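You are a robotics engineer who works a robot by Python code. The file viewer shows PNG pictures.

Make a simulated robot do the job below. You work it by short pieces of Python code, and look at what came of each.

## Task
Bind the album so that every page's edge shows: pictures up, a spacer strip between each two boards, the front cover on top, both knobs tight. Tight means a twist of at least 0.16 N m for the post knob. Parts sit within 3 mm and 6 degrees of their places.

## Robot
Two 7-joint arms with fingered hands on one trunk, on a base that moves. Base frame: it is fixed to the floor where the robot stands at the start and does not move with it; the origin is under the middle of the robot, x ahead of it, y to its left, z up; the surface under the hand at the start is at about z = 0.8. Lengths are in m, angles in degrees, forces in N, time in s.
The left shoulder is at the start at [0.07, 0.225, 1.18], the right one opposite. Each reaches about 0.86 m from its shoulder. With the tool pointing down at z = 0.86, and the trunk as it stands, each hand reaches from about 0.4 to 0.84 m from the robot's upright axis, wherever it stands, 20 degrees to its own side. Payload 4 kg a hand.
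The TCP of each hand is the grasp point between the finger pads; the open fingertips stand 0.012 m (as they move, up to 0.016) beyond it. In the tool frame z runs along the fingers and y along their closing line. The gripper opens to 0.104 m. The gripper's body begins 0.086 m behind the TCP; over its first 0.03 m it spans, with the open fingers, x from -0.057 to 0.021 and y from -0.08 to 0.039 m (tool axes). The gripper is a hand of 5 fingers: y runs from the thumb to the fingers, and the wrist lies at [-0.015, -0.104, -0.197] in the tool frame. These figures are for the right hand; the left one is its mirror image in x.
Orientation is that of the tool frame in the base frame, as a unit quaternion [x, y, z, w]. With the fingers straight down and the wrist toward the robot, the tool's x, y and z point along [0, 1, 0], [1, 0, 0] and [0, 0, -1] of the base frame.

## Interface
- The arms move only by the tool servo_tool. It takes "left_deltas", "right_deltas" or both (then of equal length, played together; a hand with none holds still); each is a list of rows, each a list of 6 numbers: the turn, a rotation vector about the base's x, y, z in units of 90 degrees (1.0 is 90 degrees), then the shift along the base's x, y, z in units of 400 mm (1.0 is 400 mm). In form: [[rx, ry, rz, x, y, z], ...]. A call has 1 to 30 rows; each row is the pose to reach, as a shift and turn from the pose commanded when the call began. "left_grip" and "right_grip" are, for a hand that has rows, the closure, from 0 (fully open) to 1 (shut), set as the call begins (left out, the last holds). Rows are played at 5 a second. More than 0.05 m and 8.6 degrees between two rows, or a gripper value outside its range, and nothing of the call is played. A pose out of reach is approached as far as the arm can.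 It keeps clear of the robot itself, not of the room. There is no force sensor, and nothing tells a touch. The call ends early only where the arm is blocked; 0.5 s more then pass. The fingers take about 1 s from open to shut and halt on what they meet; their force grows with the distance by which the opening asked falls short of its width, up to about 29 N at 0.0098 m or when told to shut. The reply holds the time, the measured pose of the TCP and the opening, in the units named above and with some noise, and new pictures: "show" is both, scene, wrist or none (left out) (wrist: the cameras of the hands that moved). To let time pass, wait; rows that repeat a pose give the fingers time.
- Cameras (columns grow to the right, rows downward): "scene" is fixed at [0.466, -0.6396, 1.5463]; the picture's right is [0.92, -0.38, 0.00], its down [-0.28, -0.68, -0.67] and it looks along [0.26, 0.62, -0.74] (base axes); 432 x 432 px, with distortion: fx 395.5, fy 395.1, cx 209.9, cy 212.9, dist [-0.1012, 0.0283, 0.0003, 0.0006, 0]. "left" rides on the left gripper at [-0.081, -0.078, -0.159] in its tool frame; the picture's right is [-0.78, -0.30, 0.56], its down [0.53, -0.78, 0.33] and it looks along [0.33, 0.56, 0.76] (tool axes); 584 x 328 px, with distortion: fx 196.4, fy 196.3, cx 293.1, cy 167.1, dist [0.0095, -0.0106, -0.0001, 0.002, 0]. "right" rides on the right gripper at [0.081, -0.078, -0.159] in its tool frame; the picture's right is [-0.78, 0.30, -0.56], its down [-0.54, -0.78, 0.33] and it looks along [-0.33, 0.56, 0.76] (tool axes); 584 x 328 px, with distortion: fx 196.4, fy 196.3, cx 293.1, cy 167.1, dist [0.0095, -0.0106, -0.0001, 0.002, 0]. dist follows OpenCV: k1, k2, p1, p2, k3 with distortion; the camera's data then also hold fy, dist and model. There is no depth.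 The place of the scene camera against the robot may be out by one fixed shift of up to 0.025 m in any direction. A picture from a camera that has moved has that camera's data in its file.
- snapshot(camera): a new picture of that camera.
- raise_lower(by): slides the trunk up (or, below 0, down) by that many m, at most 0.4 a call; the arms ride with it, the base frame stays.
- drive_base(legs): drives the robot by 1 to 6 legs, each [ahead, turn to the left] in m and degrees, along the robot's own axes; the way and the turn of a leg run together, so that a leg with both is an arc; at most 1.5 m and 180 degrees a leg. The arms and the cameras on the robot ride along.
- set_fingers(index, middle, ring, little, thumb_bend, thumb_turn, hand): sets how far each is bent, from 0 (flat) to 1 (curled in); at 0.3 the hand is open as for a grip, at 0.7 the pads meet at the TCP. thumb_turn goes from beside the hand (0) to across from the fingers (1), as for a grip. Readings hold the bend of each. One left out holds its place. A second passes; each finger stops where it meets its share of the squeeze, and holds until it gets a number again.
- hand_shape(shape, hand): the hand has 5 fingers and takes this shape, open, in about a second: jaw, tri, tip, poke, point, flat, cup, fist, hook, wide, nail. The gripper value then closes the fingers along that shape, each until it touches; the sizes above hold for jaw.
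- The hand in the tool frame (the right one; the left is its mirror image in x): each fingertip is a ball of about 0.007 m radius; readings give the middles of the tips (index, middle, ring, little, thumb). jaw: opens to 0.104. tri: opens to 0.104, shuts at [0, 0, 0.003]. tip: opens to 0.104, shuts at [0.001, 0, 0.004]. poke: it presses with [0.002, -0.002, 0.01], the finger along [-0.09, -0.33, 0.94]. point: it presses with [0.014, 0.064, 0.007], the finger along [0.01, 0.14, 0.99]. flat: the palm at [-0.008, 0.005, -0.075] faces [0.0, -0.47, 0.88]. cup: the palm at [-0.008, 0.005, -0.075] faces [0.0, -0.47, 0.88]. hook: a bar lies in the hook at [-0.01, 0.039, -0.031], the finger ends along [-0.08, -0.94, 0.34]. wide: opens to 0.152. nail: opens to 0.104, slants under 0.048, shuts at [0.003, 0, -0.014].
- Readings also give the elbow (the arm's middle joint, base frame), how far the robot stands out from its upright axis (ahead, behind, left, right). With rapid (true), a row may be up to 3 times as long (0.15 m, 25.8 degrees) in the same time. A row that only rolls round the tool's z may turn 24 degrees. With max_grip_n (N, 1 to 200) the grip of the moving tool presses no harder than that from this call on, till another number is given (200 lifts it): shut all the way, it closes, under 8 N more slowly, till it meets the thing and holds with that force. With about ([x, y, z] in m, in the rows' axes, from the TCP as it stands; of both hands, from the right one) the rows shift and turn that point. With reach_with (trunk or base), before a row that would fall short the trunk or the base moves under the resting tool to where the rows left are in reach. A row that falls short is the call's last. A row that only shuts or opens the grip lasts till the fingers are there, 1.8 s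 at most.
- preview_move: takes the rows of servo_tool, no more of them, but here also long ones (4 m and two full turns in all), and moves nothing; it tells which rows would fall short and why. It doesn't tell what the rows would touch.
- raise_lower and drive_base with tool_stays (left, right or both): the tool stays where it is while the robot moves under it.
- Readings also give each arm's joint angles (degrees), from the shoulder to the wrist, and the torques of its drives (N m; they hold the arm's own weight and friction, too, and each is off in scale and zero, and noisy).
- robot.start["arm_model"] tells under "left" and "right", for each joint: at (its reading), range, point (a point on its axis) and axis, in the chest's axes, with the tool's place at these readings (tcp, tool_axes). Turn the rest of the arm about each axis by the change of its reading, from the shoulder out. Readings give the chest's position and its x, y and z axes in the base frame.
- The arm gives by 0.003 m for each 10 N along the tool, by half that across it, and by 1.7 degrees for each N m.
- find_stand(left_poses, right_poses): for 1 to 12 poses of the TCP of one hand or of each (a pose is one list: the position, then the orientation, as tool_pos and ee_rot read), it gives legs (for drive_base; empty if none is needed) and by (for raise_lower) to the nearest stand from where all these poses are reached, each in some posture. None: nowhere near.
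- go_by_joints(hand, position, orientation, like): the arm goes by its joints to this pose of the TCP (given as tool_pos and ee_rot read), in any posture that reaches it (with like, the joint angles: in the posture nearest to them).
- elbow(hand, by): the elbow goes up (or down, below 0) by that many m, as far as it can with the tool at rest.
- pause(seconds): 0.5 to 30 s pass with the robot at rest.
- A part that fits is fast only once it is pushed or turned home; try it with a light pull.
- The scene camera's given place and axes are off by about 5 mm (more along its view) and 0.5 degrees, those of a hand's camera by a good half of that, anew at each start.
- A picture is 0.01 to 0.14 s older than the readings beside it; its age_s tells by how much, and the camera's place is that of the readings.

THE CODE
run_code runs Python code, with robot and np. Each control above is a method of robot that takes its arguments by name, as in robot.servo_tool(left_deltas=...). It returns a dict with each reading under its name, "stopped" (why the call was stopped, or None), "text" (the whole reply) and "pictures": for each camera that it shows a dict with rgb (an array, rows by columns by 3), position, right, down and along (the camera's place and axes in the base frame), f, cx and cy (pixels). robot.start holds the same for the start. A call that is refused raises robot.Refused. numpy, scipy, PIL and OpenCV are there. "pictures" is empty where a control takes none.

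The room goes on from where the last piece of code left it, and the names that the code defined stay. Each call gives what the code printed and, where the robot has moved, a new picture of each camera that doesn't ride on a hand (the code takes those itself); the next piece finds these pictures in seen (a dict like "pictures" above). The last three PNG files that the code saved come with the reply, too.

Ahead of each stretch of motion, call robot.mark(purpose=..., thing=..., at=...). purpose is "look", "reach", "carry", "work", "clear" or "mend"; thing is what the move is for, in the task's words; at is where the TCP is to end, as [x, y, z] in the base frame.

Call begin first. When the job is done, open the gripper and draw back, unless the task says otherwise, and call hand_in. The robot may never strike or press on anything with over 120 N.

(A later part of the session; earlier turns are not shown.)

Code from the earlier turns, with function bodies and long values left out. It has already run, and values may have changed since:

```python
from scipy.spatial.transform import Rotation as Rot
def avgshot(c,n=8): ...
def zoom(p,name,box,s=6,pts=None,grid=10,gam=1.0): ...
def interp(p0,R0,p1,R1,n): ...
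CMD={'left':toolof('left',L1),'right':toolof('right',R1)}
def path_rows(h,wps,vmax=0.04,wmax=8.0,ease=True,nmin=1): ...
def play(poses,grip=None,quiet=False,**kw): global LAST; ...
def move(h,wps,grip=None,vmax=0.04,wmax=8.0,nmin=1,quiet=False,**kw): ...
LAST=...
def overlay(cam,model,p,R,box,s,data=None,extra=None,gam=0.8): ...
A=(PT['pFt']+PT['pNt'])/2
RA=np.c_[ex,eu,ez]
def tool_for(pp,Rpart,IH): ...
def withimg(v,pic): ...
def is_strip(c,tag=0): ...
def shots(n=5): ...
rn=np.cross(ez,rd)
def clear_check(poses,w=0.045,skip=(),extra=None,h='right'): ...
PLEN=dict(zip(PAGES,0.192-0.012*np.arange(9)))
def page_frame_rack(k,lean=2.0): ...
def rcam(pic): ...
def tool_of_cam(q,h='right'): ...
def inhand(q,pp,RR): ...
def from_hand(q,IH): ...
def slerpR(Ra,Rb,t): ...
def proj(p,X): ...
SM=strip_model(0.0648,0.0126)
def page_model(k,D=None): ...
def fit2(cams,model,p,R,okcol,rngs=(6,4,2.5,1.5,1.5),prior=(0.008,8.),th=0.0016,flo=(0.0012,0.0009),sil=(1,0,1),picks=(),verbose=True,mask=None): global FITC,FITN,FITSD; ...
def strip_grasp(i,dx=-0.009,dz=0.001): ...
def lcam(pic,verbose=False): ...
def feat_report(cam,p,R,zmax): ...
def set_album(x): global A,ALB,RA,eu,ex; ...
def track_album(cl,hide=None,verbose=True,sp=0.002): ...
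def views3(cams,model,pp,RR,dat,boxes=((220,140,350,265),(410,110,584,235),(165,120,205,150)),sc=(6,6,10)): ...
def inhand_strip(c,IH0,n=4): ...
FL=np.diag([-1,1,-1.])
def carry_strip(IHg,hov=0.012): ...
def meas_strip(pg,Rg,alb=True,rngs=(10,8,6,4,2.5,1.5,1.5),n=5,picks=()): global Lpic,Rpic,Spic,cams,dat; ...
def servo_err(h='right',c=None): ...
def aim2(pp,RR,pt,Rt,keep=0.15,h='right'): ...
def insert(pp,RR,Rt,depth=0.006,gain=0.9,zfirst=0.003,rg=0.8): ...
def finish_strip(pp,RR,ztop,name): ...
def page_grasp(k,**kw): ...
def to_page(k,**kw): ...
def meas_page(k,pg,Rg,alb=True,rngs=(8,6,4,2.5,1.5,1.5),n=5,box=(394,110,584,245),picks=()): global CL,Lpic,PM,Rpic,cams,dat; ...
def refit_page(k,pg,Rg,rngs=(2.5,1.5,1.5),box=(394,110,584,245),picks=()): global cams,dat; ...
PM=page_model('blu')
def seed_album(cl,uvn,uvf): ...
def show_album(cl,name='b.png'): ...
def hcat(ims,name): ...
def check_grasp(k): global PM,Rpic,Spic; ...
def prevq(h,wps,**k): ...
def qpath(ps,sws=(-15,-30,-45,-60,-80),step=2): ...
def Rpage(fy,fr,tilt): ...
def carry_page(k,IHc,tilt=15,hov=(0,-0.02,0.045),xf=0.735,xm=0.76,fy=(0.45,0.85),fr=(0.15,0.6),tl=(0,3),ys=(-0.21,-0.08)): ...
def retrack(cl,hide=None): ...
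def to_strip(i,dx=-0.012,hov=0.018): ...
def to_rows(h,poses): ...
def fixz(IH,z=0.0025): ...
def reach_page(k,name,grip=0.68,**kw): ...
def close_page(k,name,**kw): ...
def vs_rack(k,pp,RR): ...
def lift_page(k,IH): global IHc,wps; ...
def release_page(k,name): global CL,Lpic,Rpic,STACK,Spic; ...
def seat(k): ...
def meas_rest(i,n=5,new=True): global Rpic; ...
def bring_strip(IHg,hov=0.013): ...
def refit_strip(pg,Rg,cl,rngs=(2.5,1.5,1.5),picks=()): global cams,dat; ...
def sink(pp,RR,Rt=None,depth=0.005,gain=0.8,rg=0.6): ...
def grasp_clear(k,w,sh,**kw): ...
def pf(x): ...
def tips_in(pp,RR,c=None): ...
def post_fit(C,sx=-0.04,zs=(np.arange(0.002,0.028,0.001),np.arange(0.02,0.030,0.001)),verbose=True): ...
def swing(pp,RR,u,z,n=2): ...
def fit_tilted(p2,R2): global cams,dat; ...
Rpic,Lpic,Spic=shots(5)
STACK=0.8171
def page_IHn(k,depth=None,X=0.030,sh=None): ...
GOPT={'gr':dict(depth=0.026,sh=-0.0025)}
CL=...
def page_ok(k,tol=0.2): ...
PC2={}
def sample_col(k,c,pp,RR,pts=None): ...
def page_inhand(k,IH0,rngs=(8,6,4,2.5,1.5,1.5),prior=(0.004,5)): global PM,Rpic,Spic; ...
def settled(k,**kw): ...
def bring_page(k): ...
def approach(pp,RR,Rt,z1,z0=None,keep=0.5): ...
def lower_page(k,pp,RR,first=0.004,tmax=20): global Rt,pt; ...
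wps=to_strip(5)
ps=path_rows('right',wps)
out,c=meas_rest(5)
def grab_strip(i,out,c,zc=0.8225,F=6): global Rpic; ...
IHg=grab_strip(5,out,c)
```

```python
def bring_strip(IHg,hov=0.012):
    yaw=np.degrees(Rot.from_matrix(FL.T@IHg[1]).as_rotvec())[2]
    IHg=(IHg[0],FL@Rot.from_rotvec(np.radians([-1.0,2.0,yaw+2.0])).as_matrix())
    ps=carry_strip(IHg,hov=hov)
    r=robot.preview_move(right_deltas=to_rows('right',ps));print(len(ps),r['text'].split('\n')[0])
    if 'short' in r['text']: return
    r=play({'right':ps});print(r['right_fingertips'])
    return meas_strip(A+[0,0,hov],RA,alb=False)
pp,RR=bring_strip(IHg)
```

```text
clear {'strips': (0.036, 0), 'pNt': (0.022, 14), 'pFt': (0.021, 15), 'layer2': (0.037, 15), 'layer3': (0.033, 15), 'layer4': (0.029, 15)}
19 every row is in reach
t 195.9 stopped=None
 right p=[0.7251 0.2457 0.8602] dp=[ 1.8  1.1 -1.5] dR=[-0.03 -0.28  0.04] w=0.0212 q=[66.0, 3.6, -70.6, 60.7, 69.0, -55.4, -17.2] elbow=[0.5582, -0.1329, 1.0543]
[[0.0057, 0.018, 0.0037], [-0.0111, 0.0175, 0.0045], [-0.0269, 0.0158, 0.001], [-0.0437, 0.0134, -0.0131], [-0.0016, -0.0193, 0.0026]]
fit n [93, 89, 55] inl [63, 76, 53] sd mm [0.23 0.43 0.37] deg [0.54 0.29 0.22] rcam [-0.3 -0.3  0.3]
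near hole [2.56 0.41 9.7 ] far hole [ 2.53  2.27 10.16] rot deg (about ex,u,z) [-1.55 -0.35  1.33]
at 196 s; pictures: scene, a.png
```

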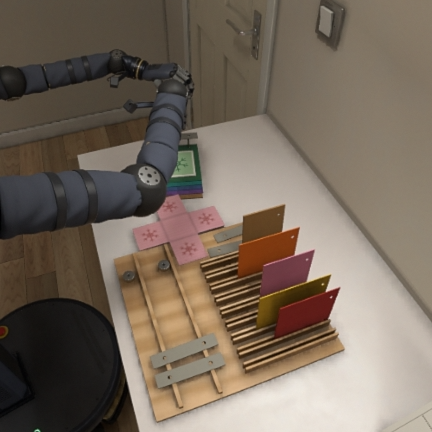

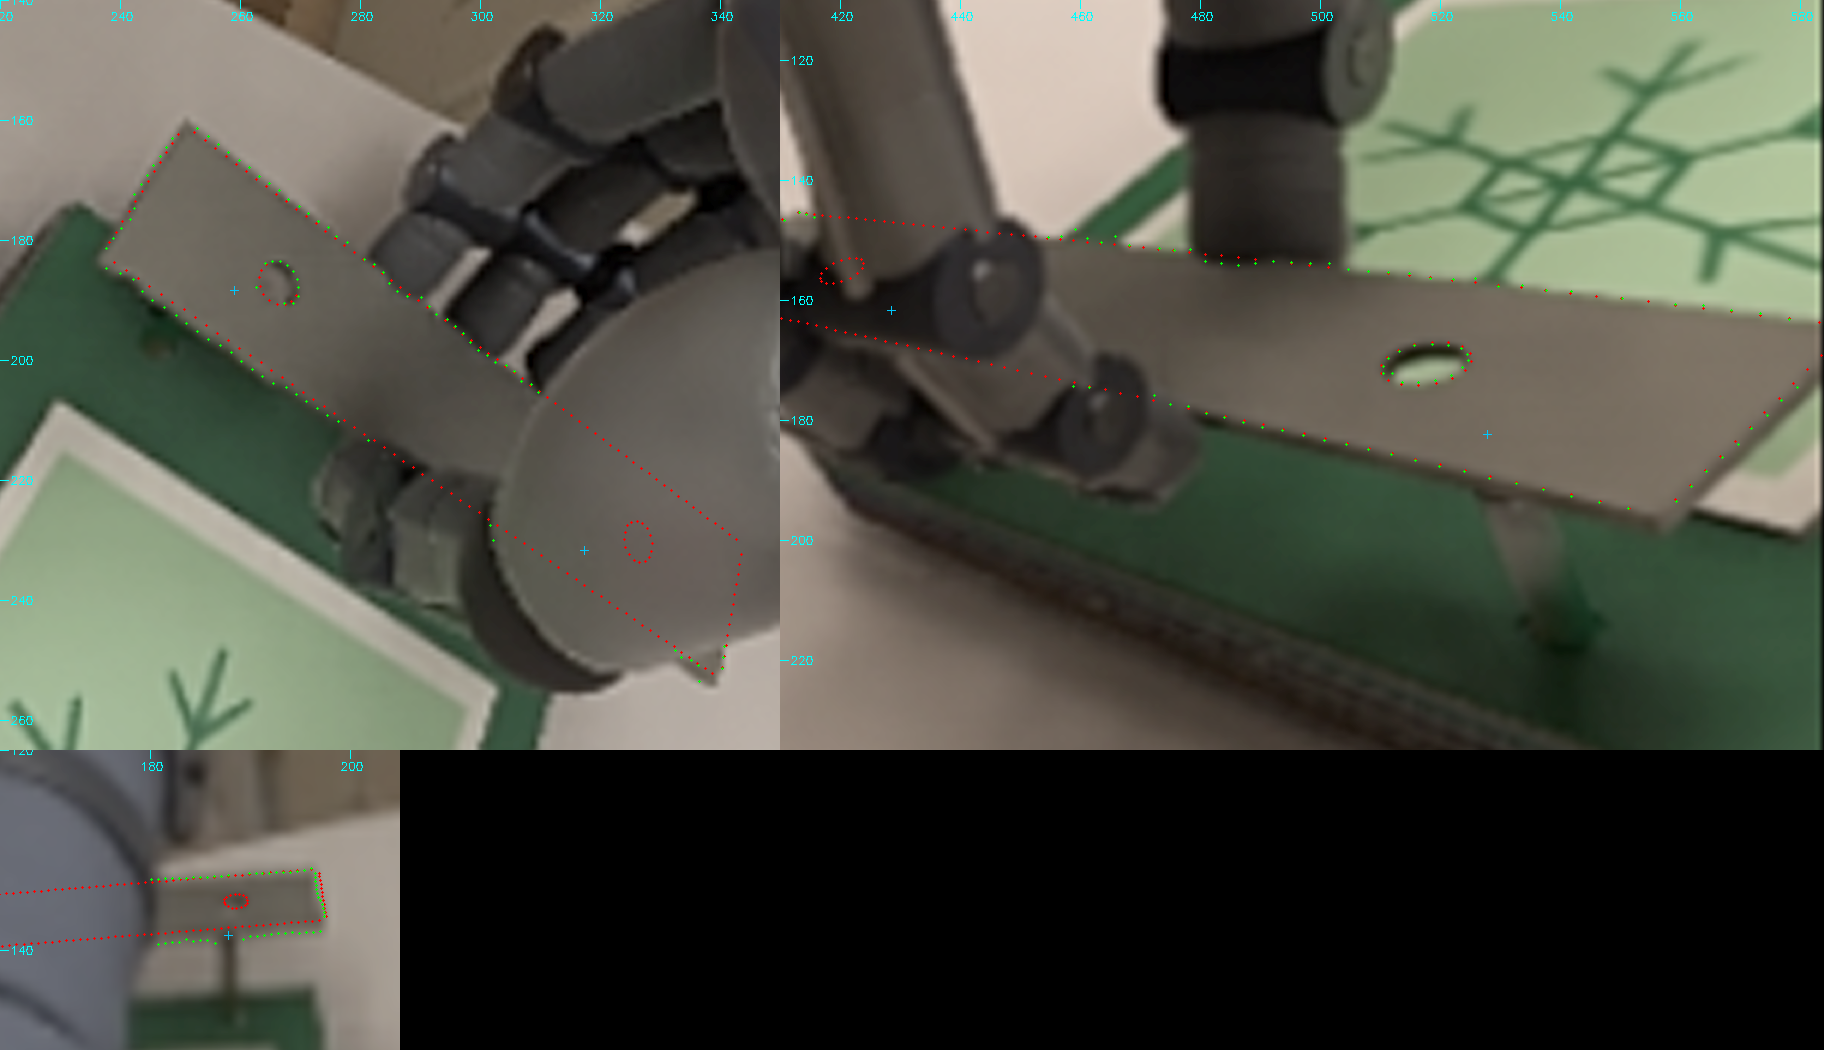

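```python
Rt=slerpR(RR,RA,0.8);r=approach(pp,RR,Rt,0.004,keep=0.3)
pp,RR=meas_strip(A+[0,0,.004],Rt,alb=False,rngs=(4,2.5,1.5,1.5))
```

```text
servo err [ 1.6  0.6 -1.3]
(0.02204971250445021, 'layer4', 16, 0)
t 196.9 stopped=None
 right p=[0.7211 0.245  0.8549] dp=[-0.6  0.3  0. ] dR=[0.02 0.14 0.1 ] w=0.0215 q=[64.7, 4.7, -70.6, 62.6, 67.7, -53.9, -15.4] elbow=[0.557, -0.1366, 1.0463]
fit n [94, 82, 56] inl [71, 67, 37] sd mm [0.22 0.43 0.38] deg [0.57 0.3  0.18] rcam [-0.3 -0.1 -0.2]
near hole [-1.25 -0.25  3.36] far hole [-1.27 -1.06  5.1 ] rot deg (about ex,u,z) [-0.27 -1.25 -0.58]
at 197 s; pictures: scene, a.png
```

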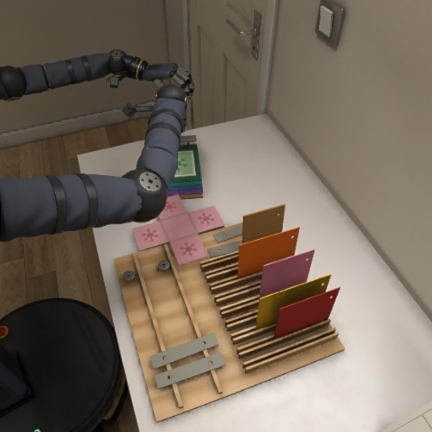

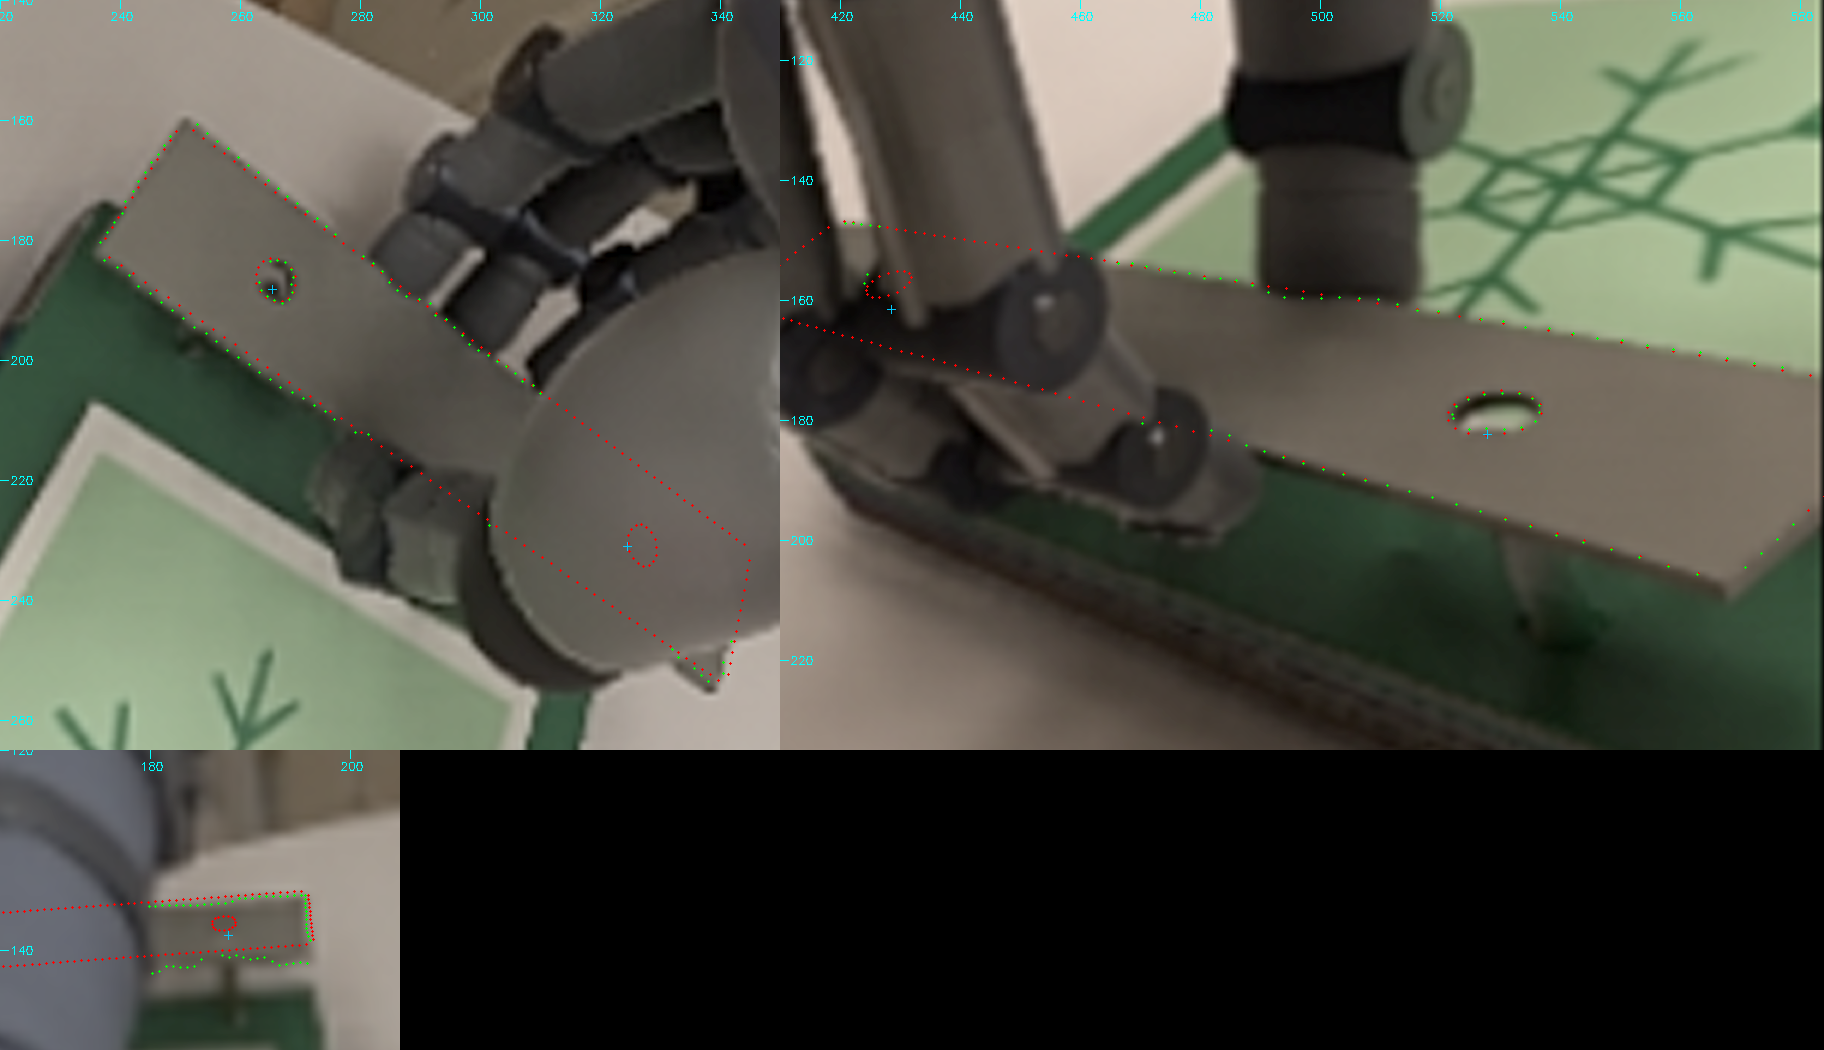

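```python
pp,RR=refit_strip(pp,RR,lcam(Lpic),picks=[(0,(0.064,-0.0125,-0.002),(338.6,255.3))])
r=sink(pp,RR,gain=0.85,rg=0.8)
pp,RR=meas_strip(A+[0,0,-.005],RA,alb=False,rngs=(4,2.5,1.5,1.5));print(r['right_fingertips'])
```

```text
fit n [96, 81, 55] inl [74, 66, 47] sd mm [0.21 0.43 0.39] deg [0.55 0.32 0.16] rcam [-0.4 -0.3  0.6]
near hole [-1.49 -0.09  3.55] far hole [-1.51 -1.73  4.49] rot deg (about ex,u,z) [-0.04 -0.67 -1.17]
t 198.0 stopped=None
 right p=[0.7234 0.2465 0.8461] dp=[0.3 1.6 0.1] dR=[-0.13  0.09 -0.25] w=0.0215 q=[64.1, 4.0, -70.2, 60.3, 69.0, -53.3, -18.0] elbow=[0.5561, -0.1359, 1.0404]
fit n [99, 85, 56] inl [79, 69, 45] sd mm [0.23 0.39 0.36] deg [0.59 0.27 0.18] rcam [-0.   0.1  0. ]
near hole [ 1.03  0.12 -4.63] far hole [ 1.02  0.26 -5.4 ] rot deg (about ex,u,z) [-0.33  0.55  0.1 ]
[[0.0057, 0.018, 0.0037], [-0.0103, 0.0171, 0.0032], [-0.0269, 0.0161, -0.0009], [-0.0437, 0.0134, -0.0131], [0.0007, -0.0185, 0.0029]]
at 198 s; pictures: scene, a.png
```

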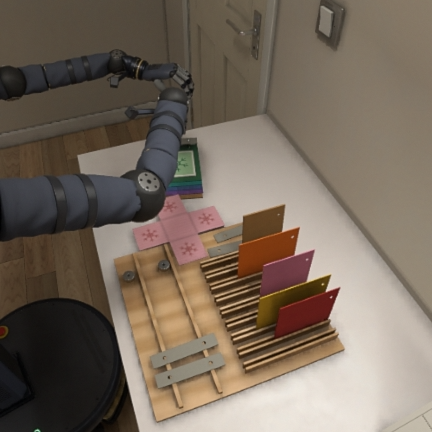

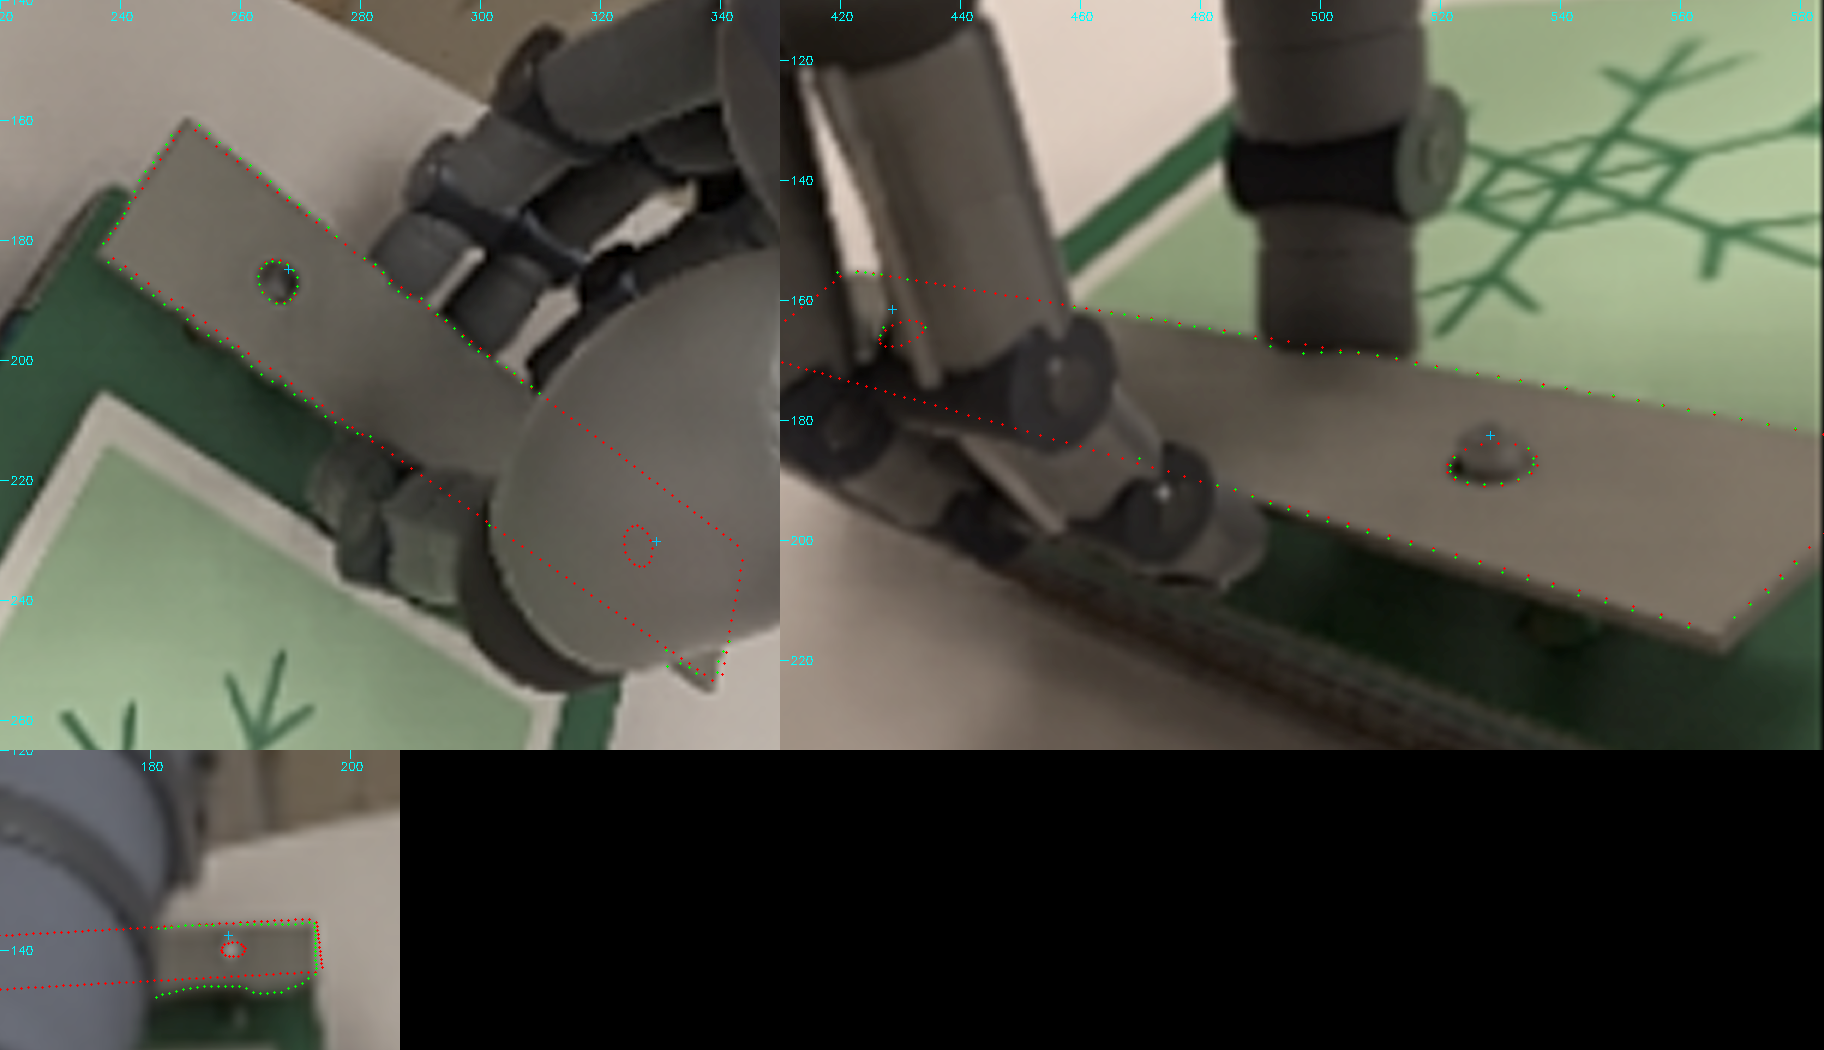

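```python
def drop_strip(name,grip=0.68):
    global Rpic,Lpic,Spic,CL,STACK
    robot.mark(purpose='clear',thing=name,at=(CMD['right'][0]+[0,0,0.04]).tolist())
    r=play({'right':[CMD['right']]},{'right':grip});STACK+=0.0023
    Rpic,Lpic,Spic=shots(3);CL=lcam(Lpic)
    hcat([zoom(Rpic,None,(190,130,370,295),5,gam=.8,grid=20),zoom(Lpic,None,(394,100,584,265),5,gam=.8,grid=20)],'a.png')
drop_strip('spacer strip 5')
for dep in(0.029,0.026):
  for w in(0.033,0.027):
    for sh in(0.003,0.006,0.009): print(dep,w,sh,grasp_clear('ye',w,sh,depth=dep))
```

```text
t 199.6 stopped=None
 right p=[0.7233 0.2466 0.8461] dp=[0.2 1.7 0.1] dR=[-0.13  0.09 -0.25] w=0.0338 q=[64.1, 4.0, -70.2, 60.3, 68.9, -53.3, -18.0] elbow=[0.5543, -0.1338, 1.0411]
0.029 0.033 0.003 {'ye': (np.float64(7.6), np.float64(12.2)), 're': (np.float64(-4.6), np.float64(42.2))}
0.029 0.033 0.006 {'ye': (np.float64(4.6), np.float64(15.2)), 're': (np.float64(-2.0), np.float64(45.2)), 'pi': (np.float64(64.5), np.float64(18.7))}
0.029 0.033 0.009 {'ye': (np.float64(1.6), np.float64(18.2)), 're': (np.float64(-1.5), np.float64(48.2)), 'pi': (np.float64(61.5), np.float64(15.7))}
0.029 0.027 0.003 {'ye': (np.float64(4.7), np.float64(9.3)), 're': (np.float64(-2.2), np.float64(39.3))}
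0.029 0.027 0.006 {'ye': (np.float64(1.7), np.float64(12.3)), 're': (np.float64(-1.9), np.float64(42.3))}
0.029 0.027 0.009 {'ye': (np.float64(-1.3), np.float64(15.3)), 're': (np.float64(-0.6), np.float64(45.3)), 'pi': (np.float64(58.5), np.float64(18.6))}
0.026 0.033 0.003 {'ye': (np.float64(7.6), np.float64(12.2)), 're': (np.float64(-4.5), np.float64(42.2))}
0.026 0.033 0.006 {'ye': (np.float64(4.6), np.float64(15.2)), 're': (np.float64(-1.5), np.float64(45.2)), 'pi': (np.float64(64.7), np.float64(19.2))}
0.026 0.033 0.009 {'ye': (np.float64(1.6), np.float64(18.2)), 're': (np.float64(1.4), np.float64(48.2)), 'pi': (np.float64(61.8), np.float64(16.3))}
0.026 0.027 0.003 {'ye': (np.float64(4.7), np.float64(9.3)), 're': (np.float64(-1.6), np.float64(39.3))}
0.026 0.027 0.006 {'ye': (np.float64(1.7), np.float64(12.3)), 're': (np.float64(1.0), np.float64(42.3))}
0.026 0.027 0.009 {'ye': (np.float64(-1.3), np.float64(15.3)), 're': (np.float64(2.0), np.float64(45.3)), 'pi': (np.float64(58.8), np.float64(19.2))}
at 200 s; pictures: scene, a.png
```

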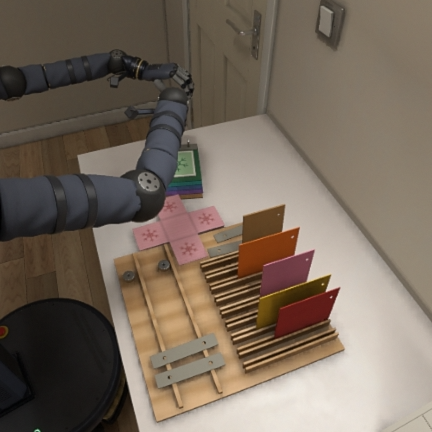

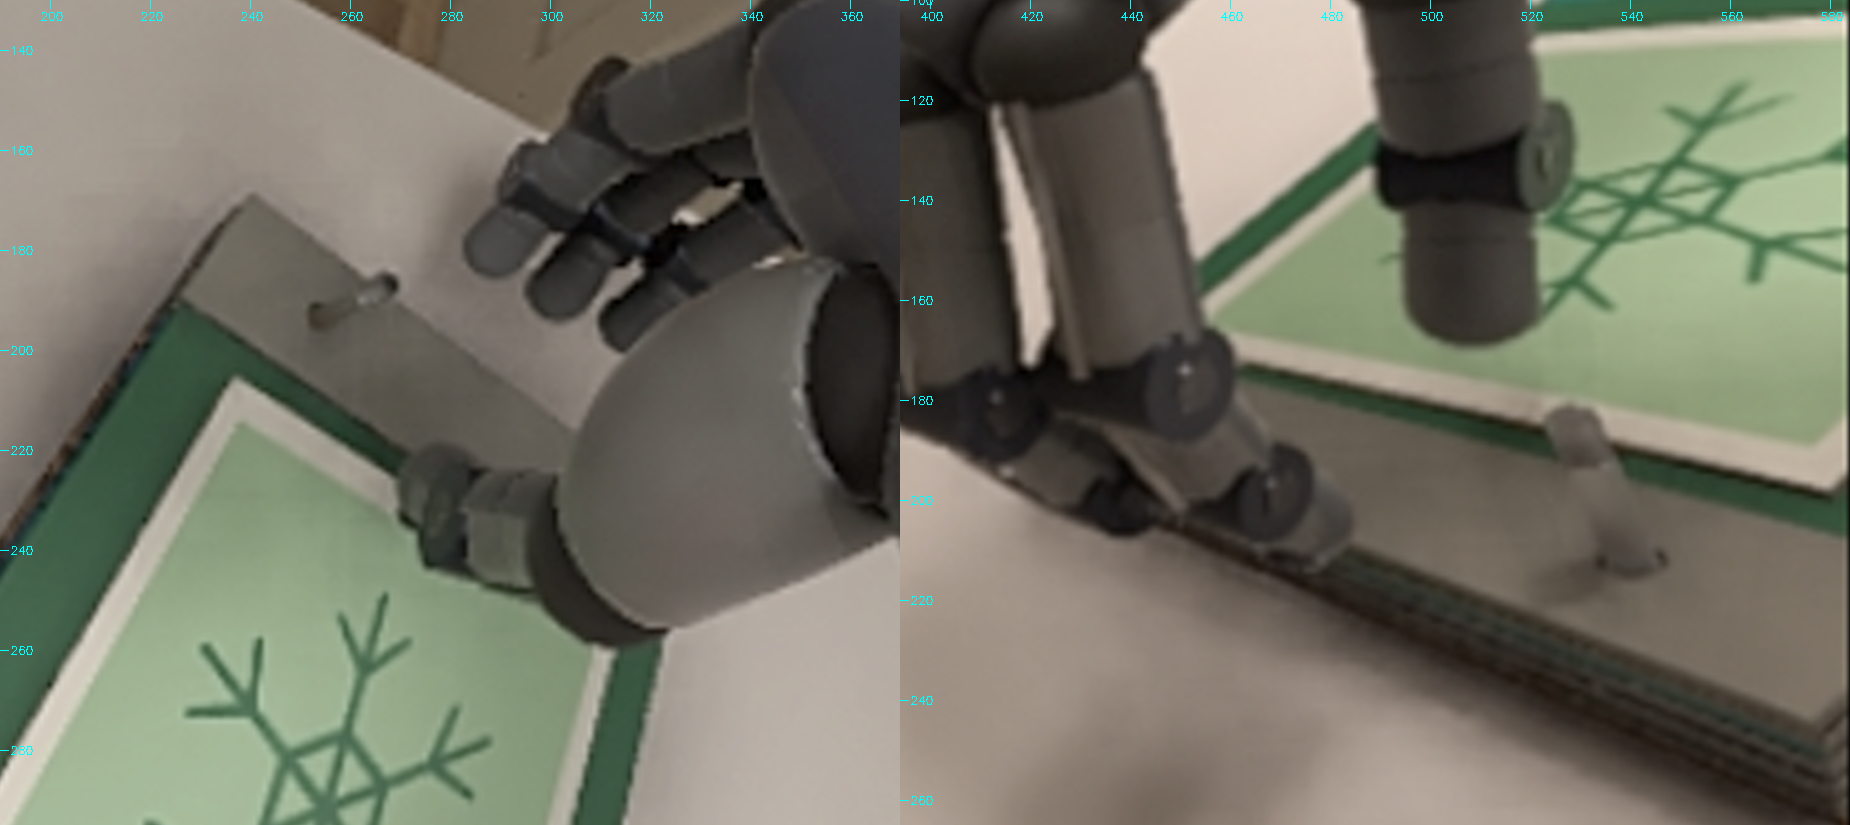

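```python
GOPT['ye']=dict(depth=0.026,sh=0.005)
wps=to_page('ye');ps=path_rows('right',wps);ok=prevq('right',wps);print(ok);clear_check(ps[:-2],0.027)
if ok[0]:
    robot.mark(purpose='reach',thing='yellow page',at=wps[-1][0].tolist())
    r=move('right',wps[:-1],grip=0.75)
    Rpic=avgshot('right',3);PC2['ye']=sample_col('ye',rcam(Rpic),*page_frame_rack('ye'))
    p2,R2=check_grasp('ye')
    CL=lcam(avgshot('left',5));retrack(CL)
```

```text
(True, 27, 'every row is in reach')
clear {'ye': (0.01, 24), 're': (0.017, 24), 'pi': (0.035, 24), 'pNt': (0.026, 0), 'pFt': (0.023, 0), 'layer3': (0.036, 0), 'layer4': (0.032, 0)}
t 205.3 stopped=None
 right p=[ 0.695  -0.3516  0.9346] dp=[-0.7 -1.6 -2.2] dR=[ 0.08 -0.12  0.05] w=0.0264 q=[-8.6, 46.5, -15.1, 123.3, -41.6, -93.7, 153.5] elbow=[0.2891, -0.4251, 0.9493]
[[110.  72.  15.]
 [108.  70.  13.]
 [104.  67.  13.]]
fit n [149] inl [117] sd mm [1.11 0.56 0.81] deg [0.24 0.31 0.23] rcam [-0. -0.  0.]
vs map [-4.2  2.  -3.1] [ 1.4  1.2 -1.2]
tips in page (x up, from free end, off face) mm
 [[ 70.2   7.6 -22.7]
 [ 53.8   0.  -24.5]
 [ 40.2  -8.4 -27.9]
 [ 30.5 -25.7 -30.9]
 [ 57.1   7.1  17.4]]
album mm [ 7.34 -0.86] deg -2.78 sd [0.19 0.16] {'p0-1': (-0.21, 21), 'p0+1': (-0.21, 20), 't0': (0.27, 7), 'p1-1': (-0.21, 19), 'p1+1': (0.01, 20), 't1': (-0.28, 7), 'edge': (0.11, 48)}
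at 205 s; pictures: scene, a.png
```

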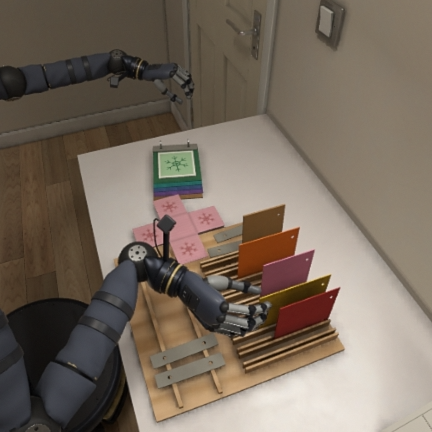

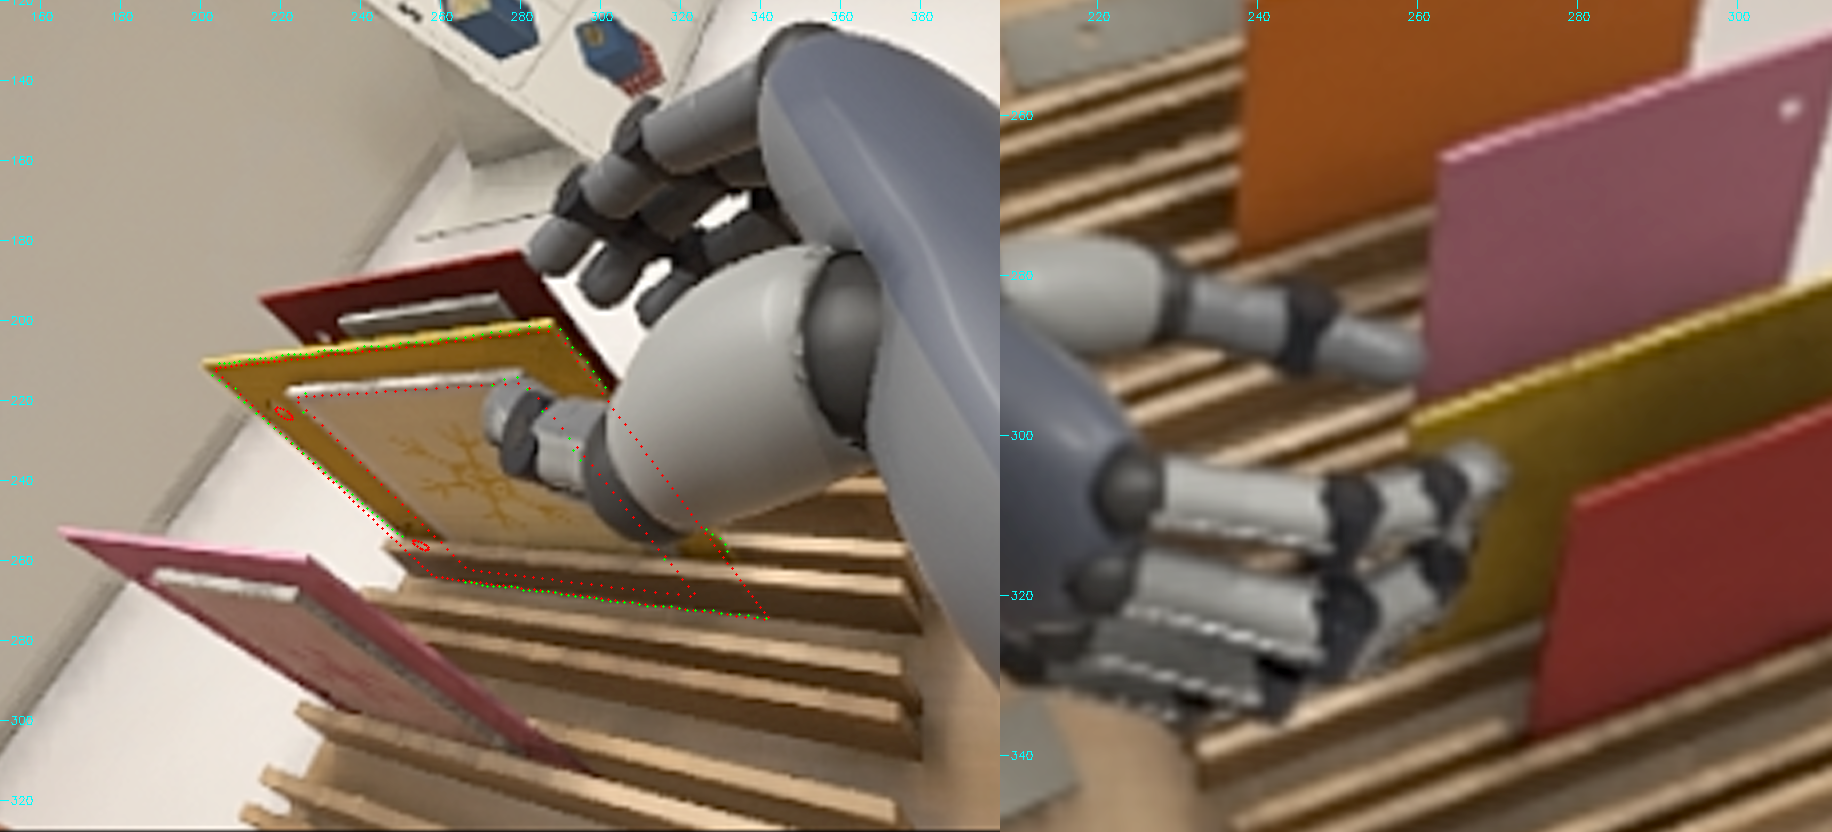

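```python
def check_grasp(k,others=()):
    global Rpic,Spic,PM
    Rpic=avgshot('right',4);Spic=avgshot('scene',4);c=rcam(Rpic);s=withimg('S',Spic);tp,tR=tool_of_cam(c);tips=tp+np.array(LAST['right_fingertips'])@tR.T
    for kk in tuple(others)+(k,):
        PM=page_model(kk);pp,RR=page_frame_rack(kk)
        p2,R2,d=fit2([c,s],PM,pp,RR,page_ok(kk),rngs=(3,2,1.5),prior=(0.002,1.0),flo=(0.0003,0.0003),sil=(1,1),mask=lambda j,c,P:P[:,2]<0.836)
        print(kk,'vs map',((p2-pp)*1000).round(1),np.degrees(Rot.from_matrix(R2@RR.T).as_rotvec()).round(1))
        q=(tips-p2)@R2;q[:,1]-=0.013-PLEN[kk];print(' tips (up, from free end, off face)',(q*1000).round(1).tolist())
    a=overlay(FITC[0],PM,p2,R2,(150,120,400,328),4,d[0]);uv=proj(s,CMD['right'][0])[0]
    b=overlay(s,PM,p2,R2,(uv[0]-42,uv[1]-52,uv[0]+62,uv[1]+52),8,d[1])
    hcat([a,b],'a.png');return p2,R2
PC2['re']=[(70,20,14),(100,35,28)]
p2,R2=check_grasp('ye',('re',))
```

```text
fit n [55, 98] inl [52, 91] sd mm [0.53 0.58 0.59] deg [0.53 0.41 0.29] rcam [-0. -0. -0.]
re vs map [ 1.2 -1.  -1.8] [-0.4 -0.   0.2]
 tips (up, from free end, off face) [[72.6, -20.6, 10.9], [56.3, -28.5, 9.7], [42.8, -37.3, 6.9], [33.4, -54.9, 4.7], [60.8, -20.3, 51.3]]
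fit n [96, 69] inl [90, 67] sd mm [0.69 0.42 0.57] deg [0.41 0.32 0.21] rcam [-0. -0. -0.]
ye vs map [ 0.2 -1.1 -2.8] [-1.2 -0.1  0. ]
 tips (up, from free end, off face) [[72.1, 4.3, -20.3], [55.8, -3.7, -21.3], [42.3, -12.5, -23.9], [32.9, -30.0, -26.1], [60.9, 4.4, 20.3]]
at 205 s; pictures: a.png
```

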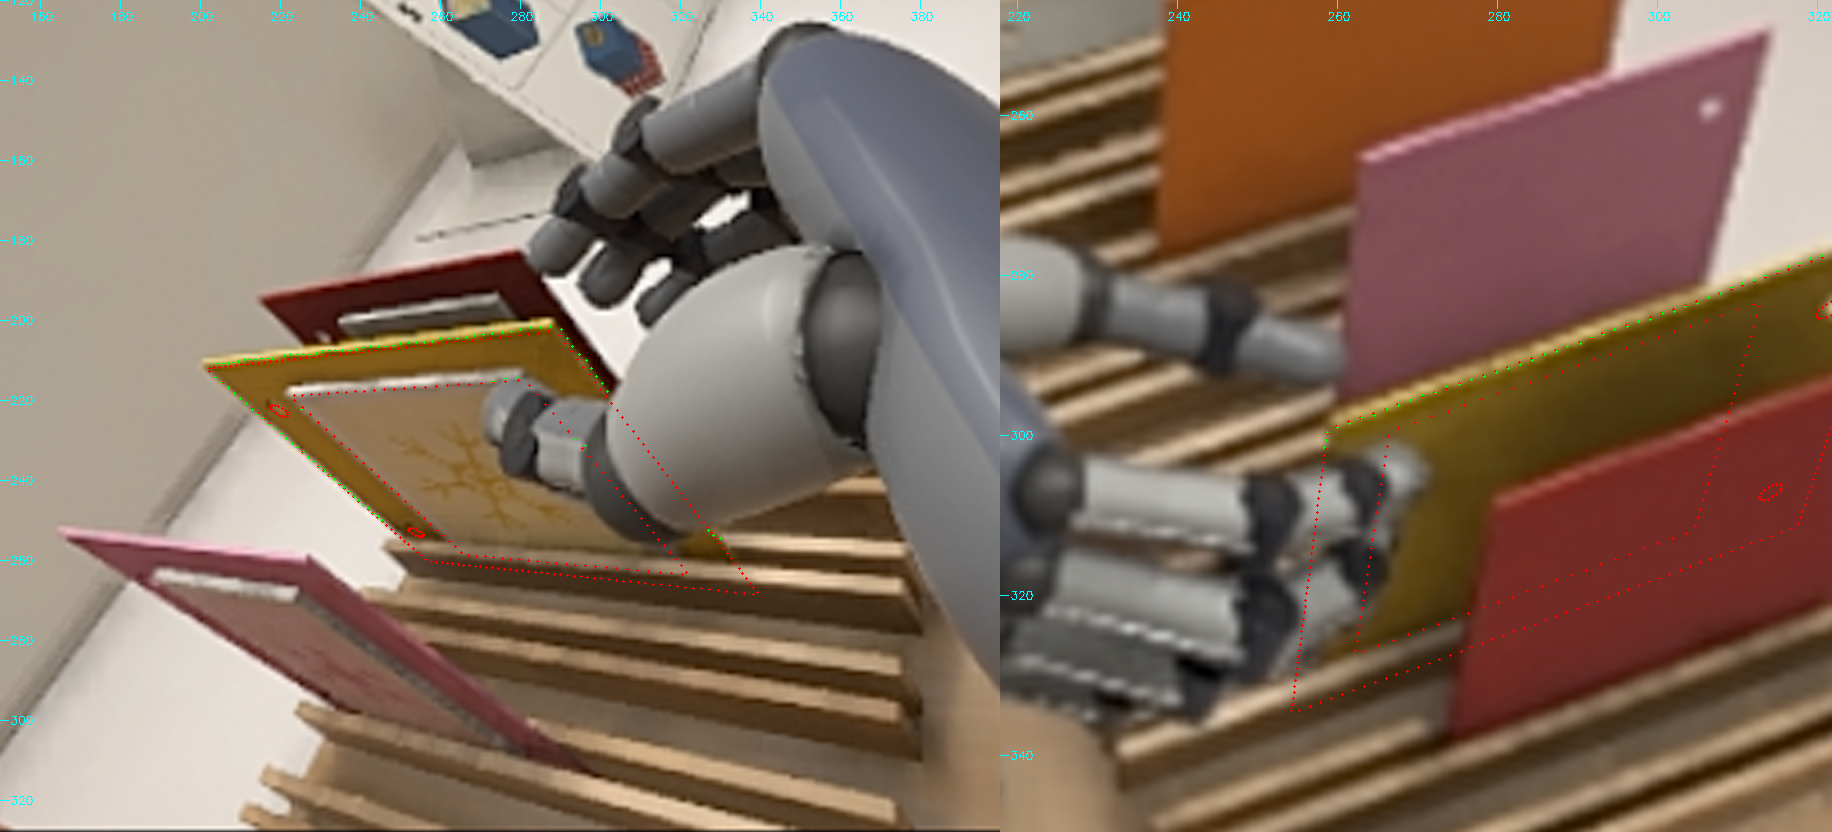

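```python
def close_page(k,name,shift=0.0,**kw):
    robot.mark(purpose='carry',thing=name,at=tool_for(A,RA,page_IHn(k,sh=0))[0].tolist())
    p,R=CMD['right'];r=play({'right':[(p+shift*rn,R)]},{'right':1.0},max_grip_n=20);print(r['right_fingertips'])
    pp,RR,IH=page_inhand(k,page_IHn(k,sh=0),rngs=(5,4,2.5,1.5,1.5));vs_rack(k,pp,RR);return pp,RR,IH
g,Rg=wps[-1]
r=move('right',[(g+0.0005*rn,Rg)],vmax=0.02)
p2,R2=check_grasp('ye',('re',))
if np.linalg.norm(p2-page_frame_rack('ye')[0])<0.005: pp,RR,IH=close_page('ye','yellow page',shift=-0.005)
```

```text
t 206.6 stopped=None
 right p=[ 0.7178 -0.3505  0.9028] dp=[-1.3 -0.  -0.9] dR=[0.09 0.03 0.03] w=0.0264 q=[-6.2, 40.5, -14.9, 115.1, -45.3, -87.2, 153.8] elbow=[0.2948, -0.3972, 0.9259]
fit n [48, 98] inl [46, 87] sd mm [0.55 0.64 0.5 ] deg [0.6  0.32 0.34] rcam [-0.  -0.1 -0. ]
re vs map [ 1.8 -0.4 -3. ] [-0.4 -0.2  0.2]
 tips (up, from free end, off face) [[40.7, 3.3, 13.6], [24.4, -4.7, 12.4], [11.0, -13.5, 9.6], [1.6, -31.1, 7.3], [28.9, 3.4, 54.0]]
fit n [118, 71] inl [115, 65] sd mm [0.6  0.41 0.46] deg [0.39 0.24 0.21] rcam [-0.  -0.1 -0. ]
ye vs map [ 1.  -0.5 -3.9] [-1.2 -0.1  0. ]
 tips (up, from free end, off face) [[39.7, 27.8, -17.0], [23.3, 19.8, -17.9], [9.8, 11.1, -20.5], [0.4, -6.5, -22.7], [28.4, 27.9, 23.6]]
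t 207.2 stopped=None
 right p=[ 0.7189 -0.3555  0.9043] dp=[ 0.  -0.   0.6] dR=[0.09 0.03 0.03] w=0.0158 q=[-6.7, 40.9, -14.3, 115.0, -44.8, -86.7, 154.1] elbow=[0.2924, -0.4041, 0.9266]
[[0.0061, 0.0138, 0.0037], [-0.0109, 0.0152, 0.004], [-0.0277, 0.0122, 0.0015], [-0.0434, 0.0162, -0.0132], [0.0004, -0.0149, 0.0028]]
fit n [116, 67] inl [110, 59] sd mm [0.78 0.48 0.55] deg [0.44 0.27 0.25] rcam [ 0.2 -0.  -0. ]
in hand vs guess: grip pt mm [-1.7  2.3  5. ] rot(page axes) [ 0.4 -0.9 -0.5]
vs rack [ 3.  -1.3 -3.3] [-0.9 -0.2  0.5]
at 208 s; pictures: scene, a.png
```

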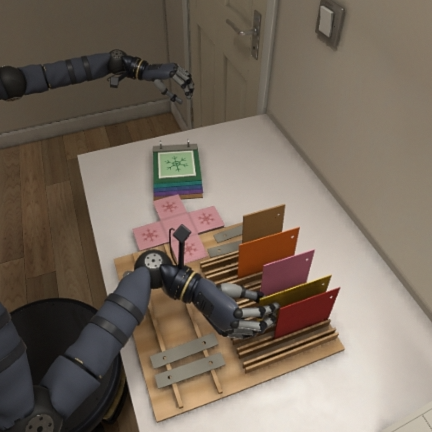

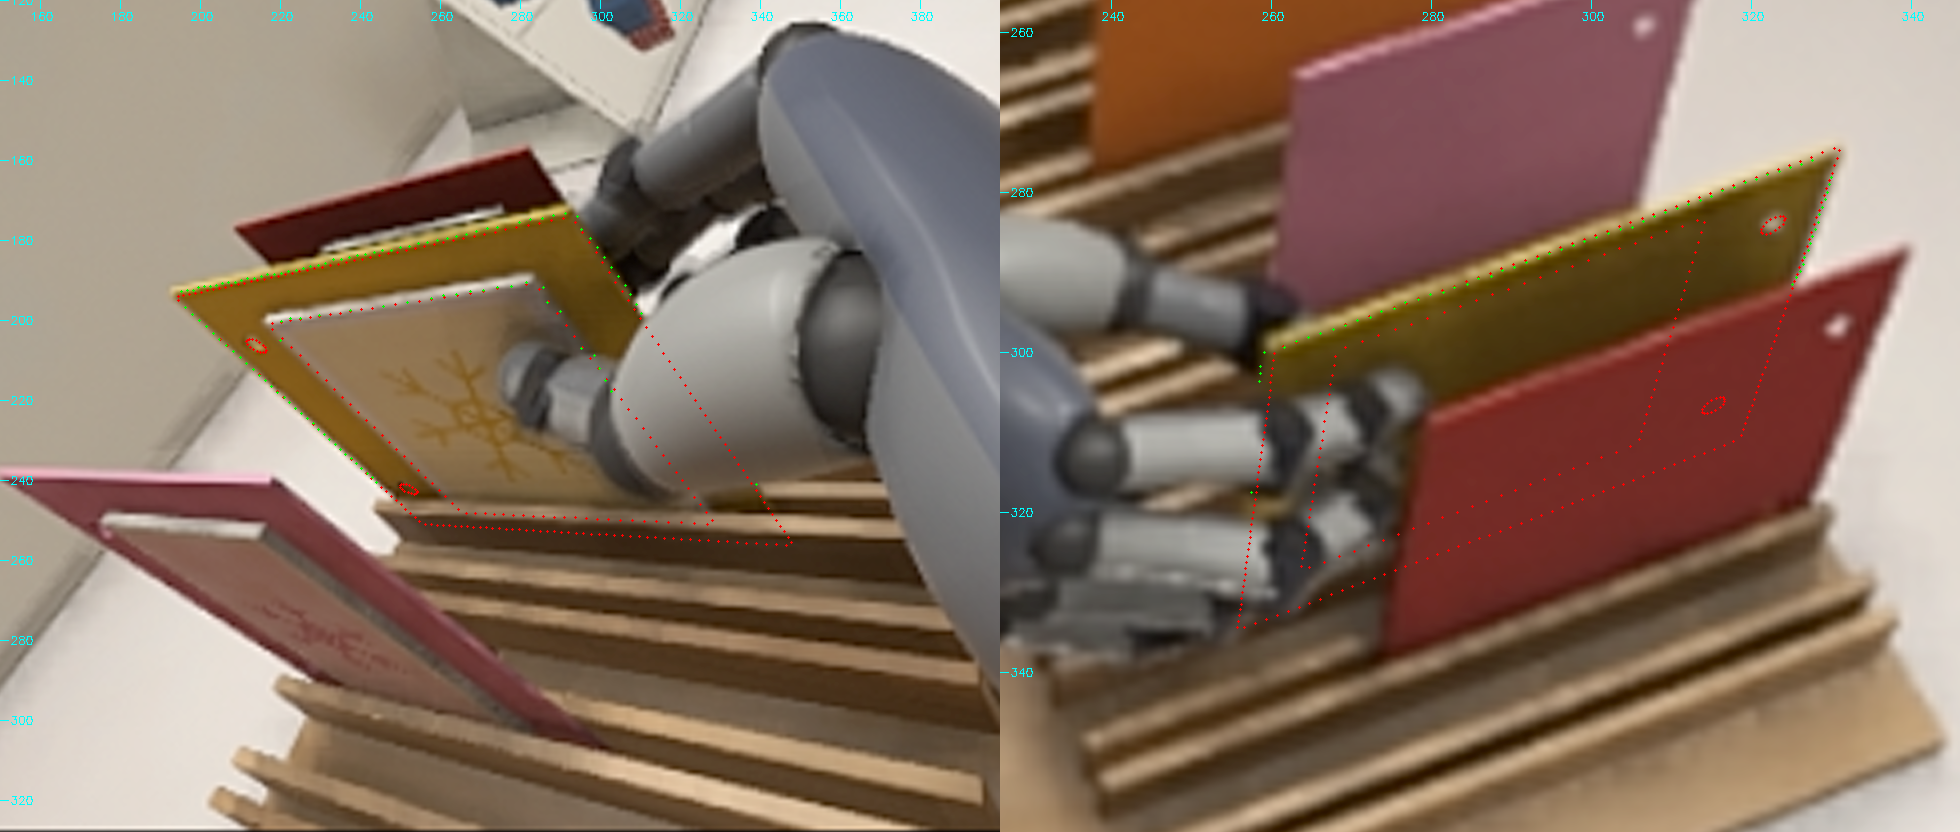

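```python
def fresh():
    global LAST
    r=robot.snapshot(camera='scene')
    if 'right_fingertips' in r: LAST=r;print(r['t'],r['right_grip_width'],r['right_fingertips'])
    else: print(list(r.keys()),r['text'][:400])
fresh()
pp,RR,IH=page_inhand('ye',page_IHn('ye',sh=0),rngs=(5,4,2.5,1.5,1.5));vs_rack('ye',pp,RR)
```

```text
['stopped', 'text', 'taken', 'pictures'] taken
fit n [119, 68] inl [111, 62] sd mm [0.76 0.47 0.55] deg [0.43 0.27 0.25] rcam [ 0.2 -0.  -0. ]
in hand vs guess: grip pt mm [-1.5  2.3  4.6] rot(page axes) [ 0.4 -0.7 -0.4]
vs rack [ 2.8 -1.2 -3.2] [-0.7 -0.1  0.4]
at 208 s; pictures: a.png
```

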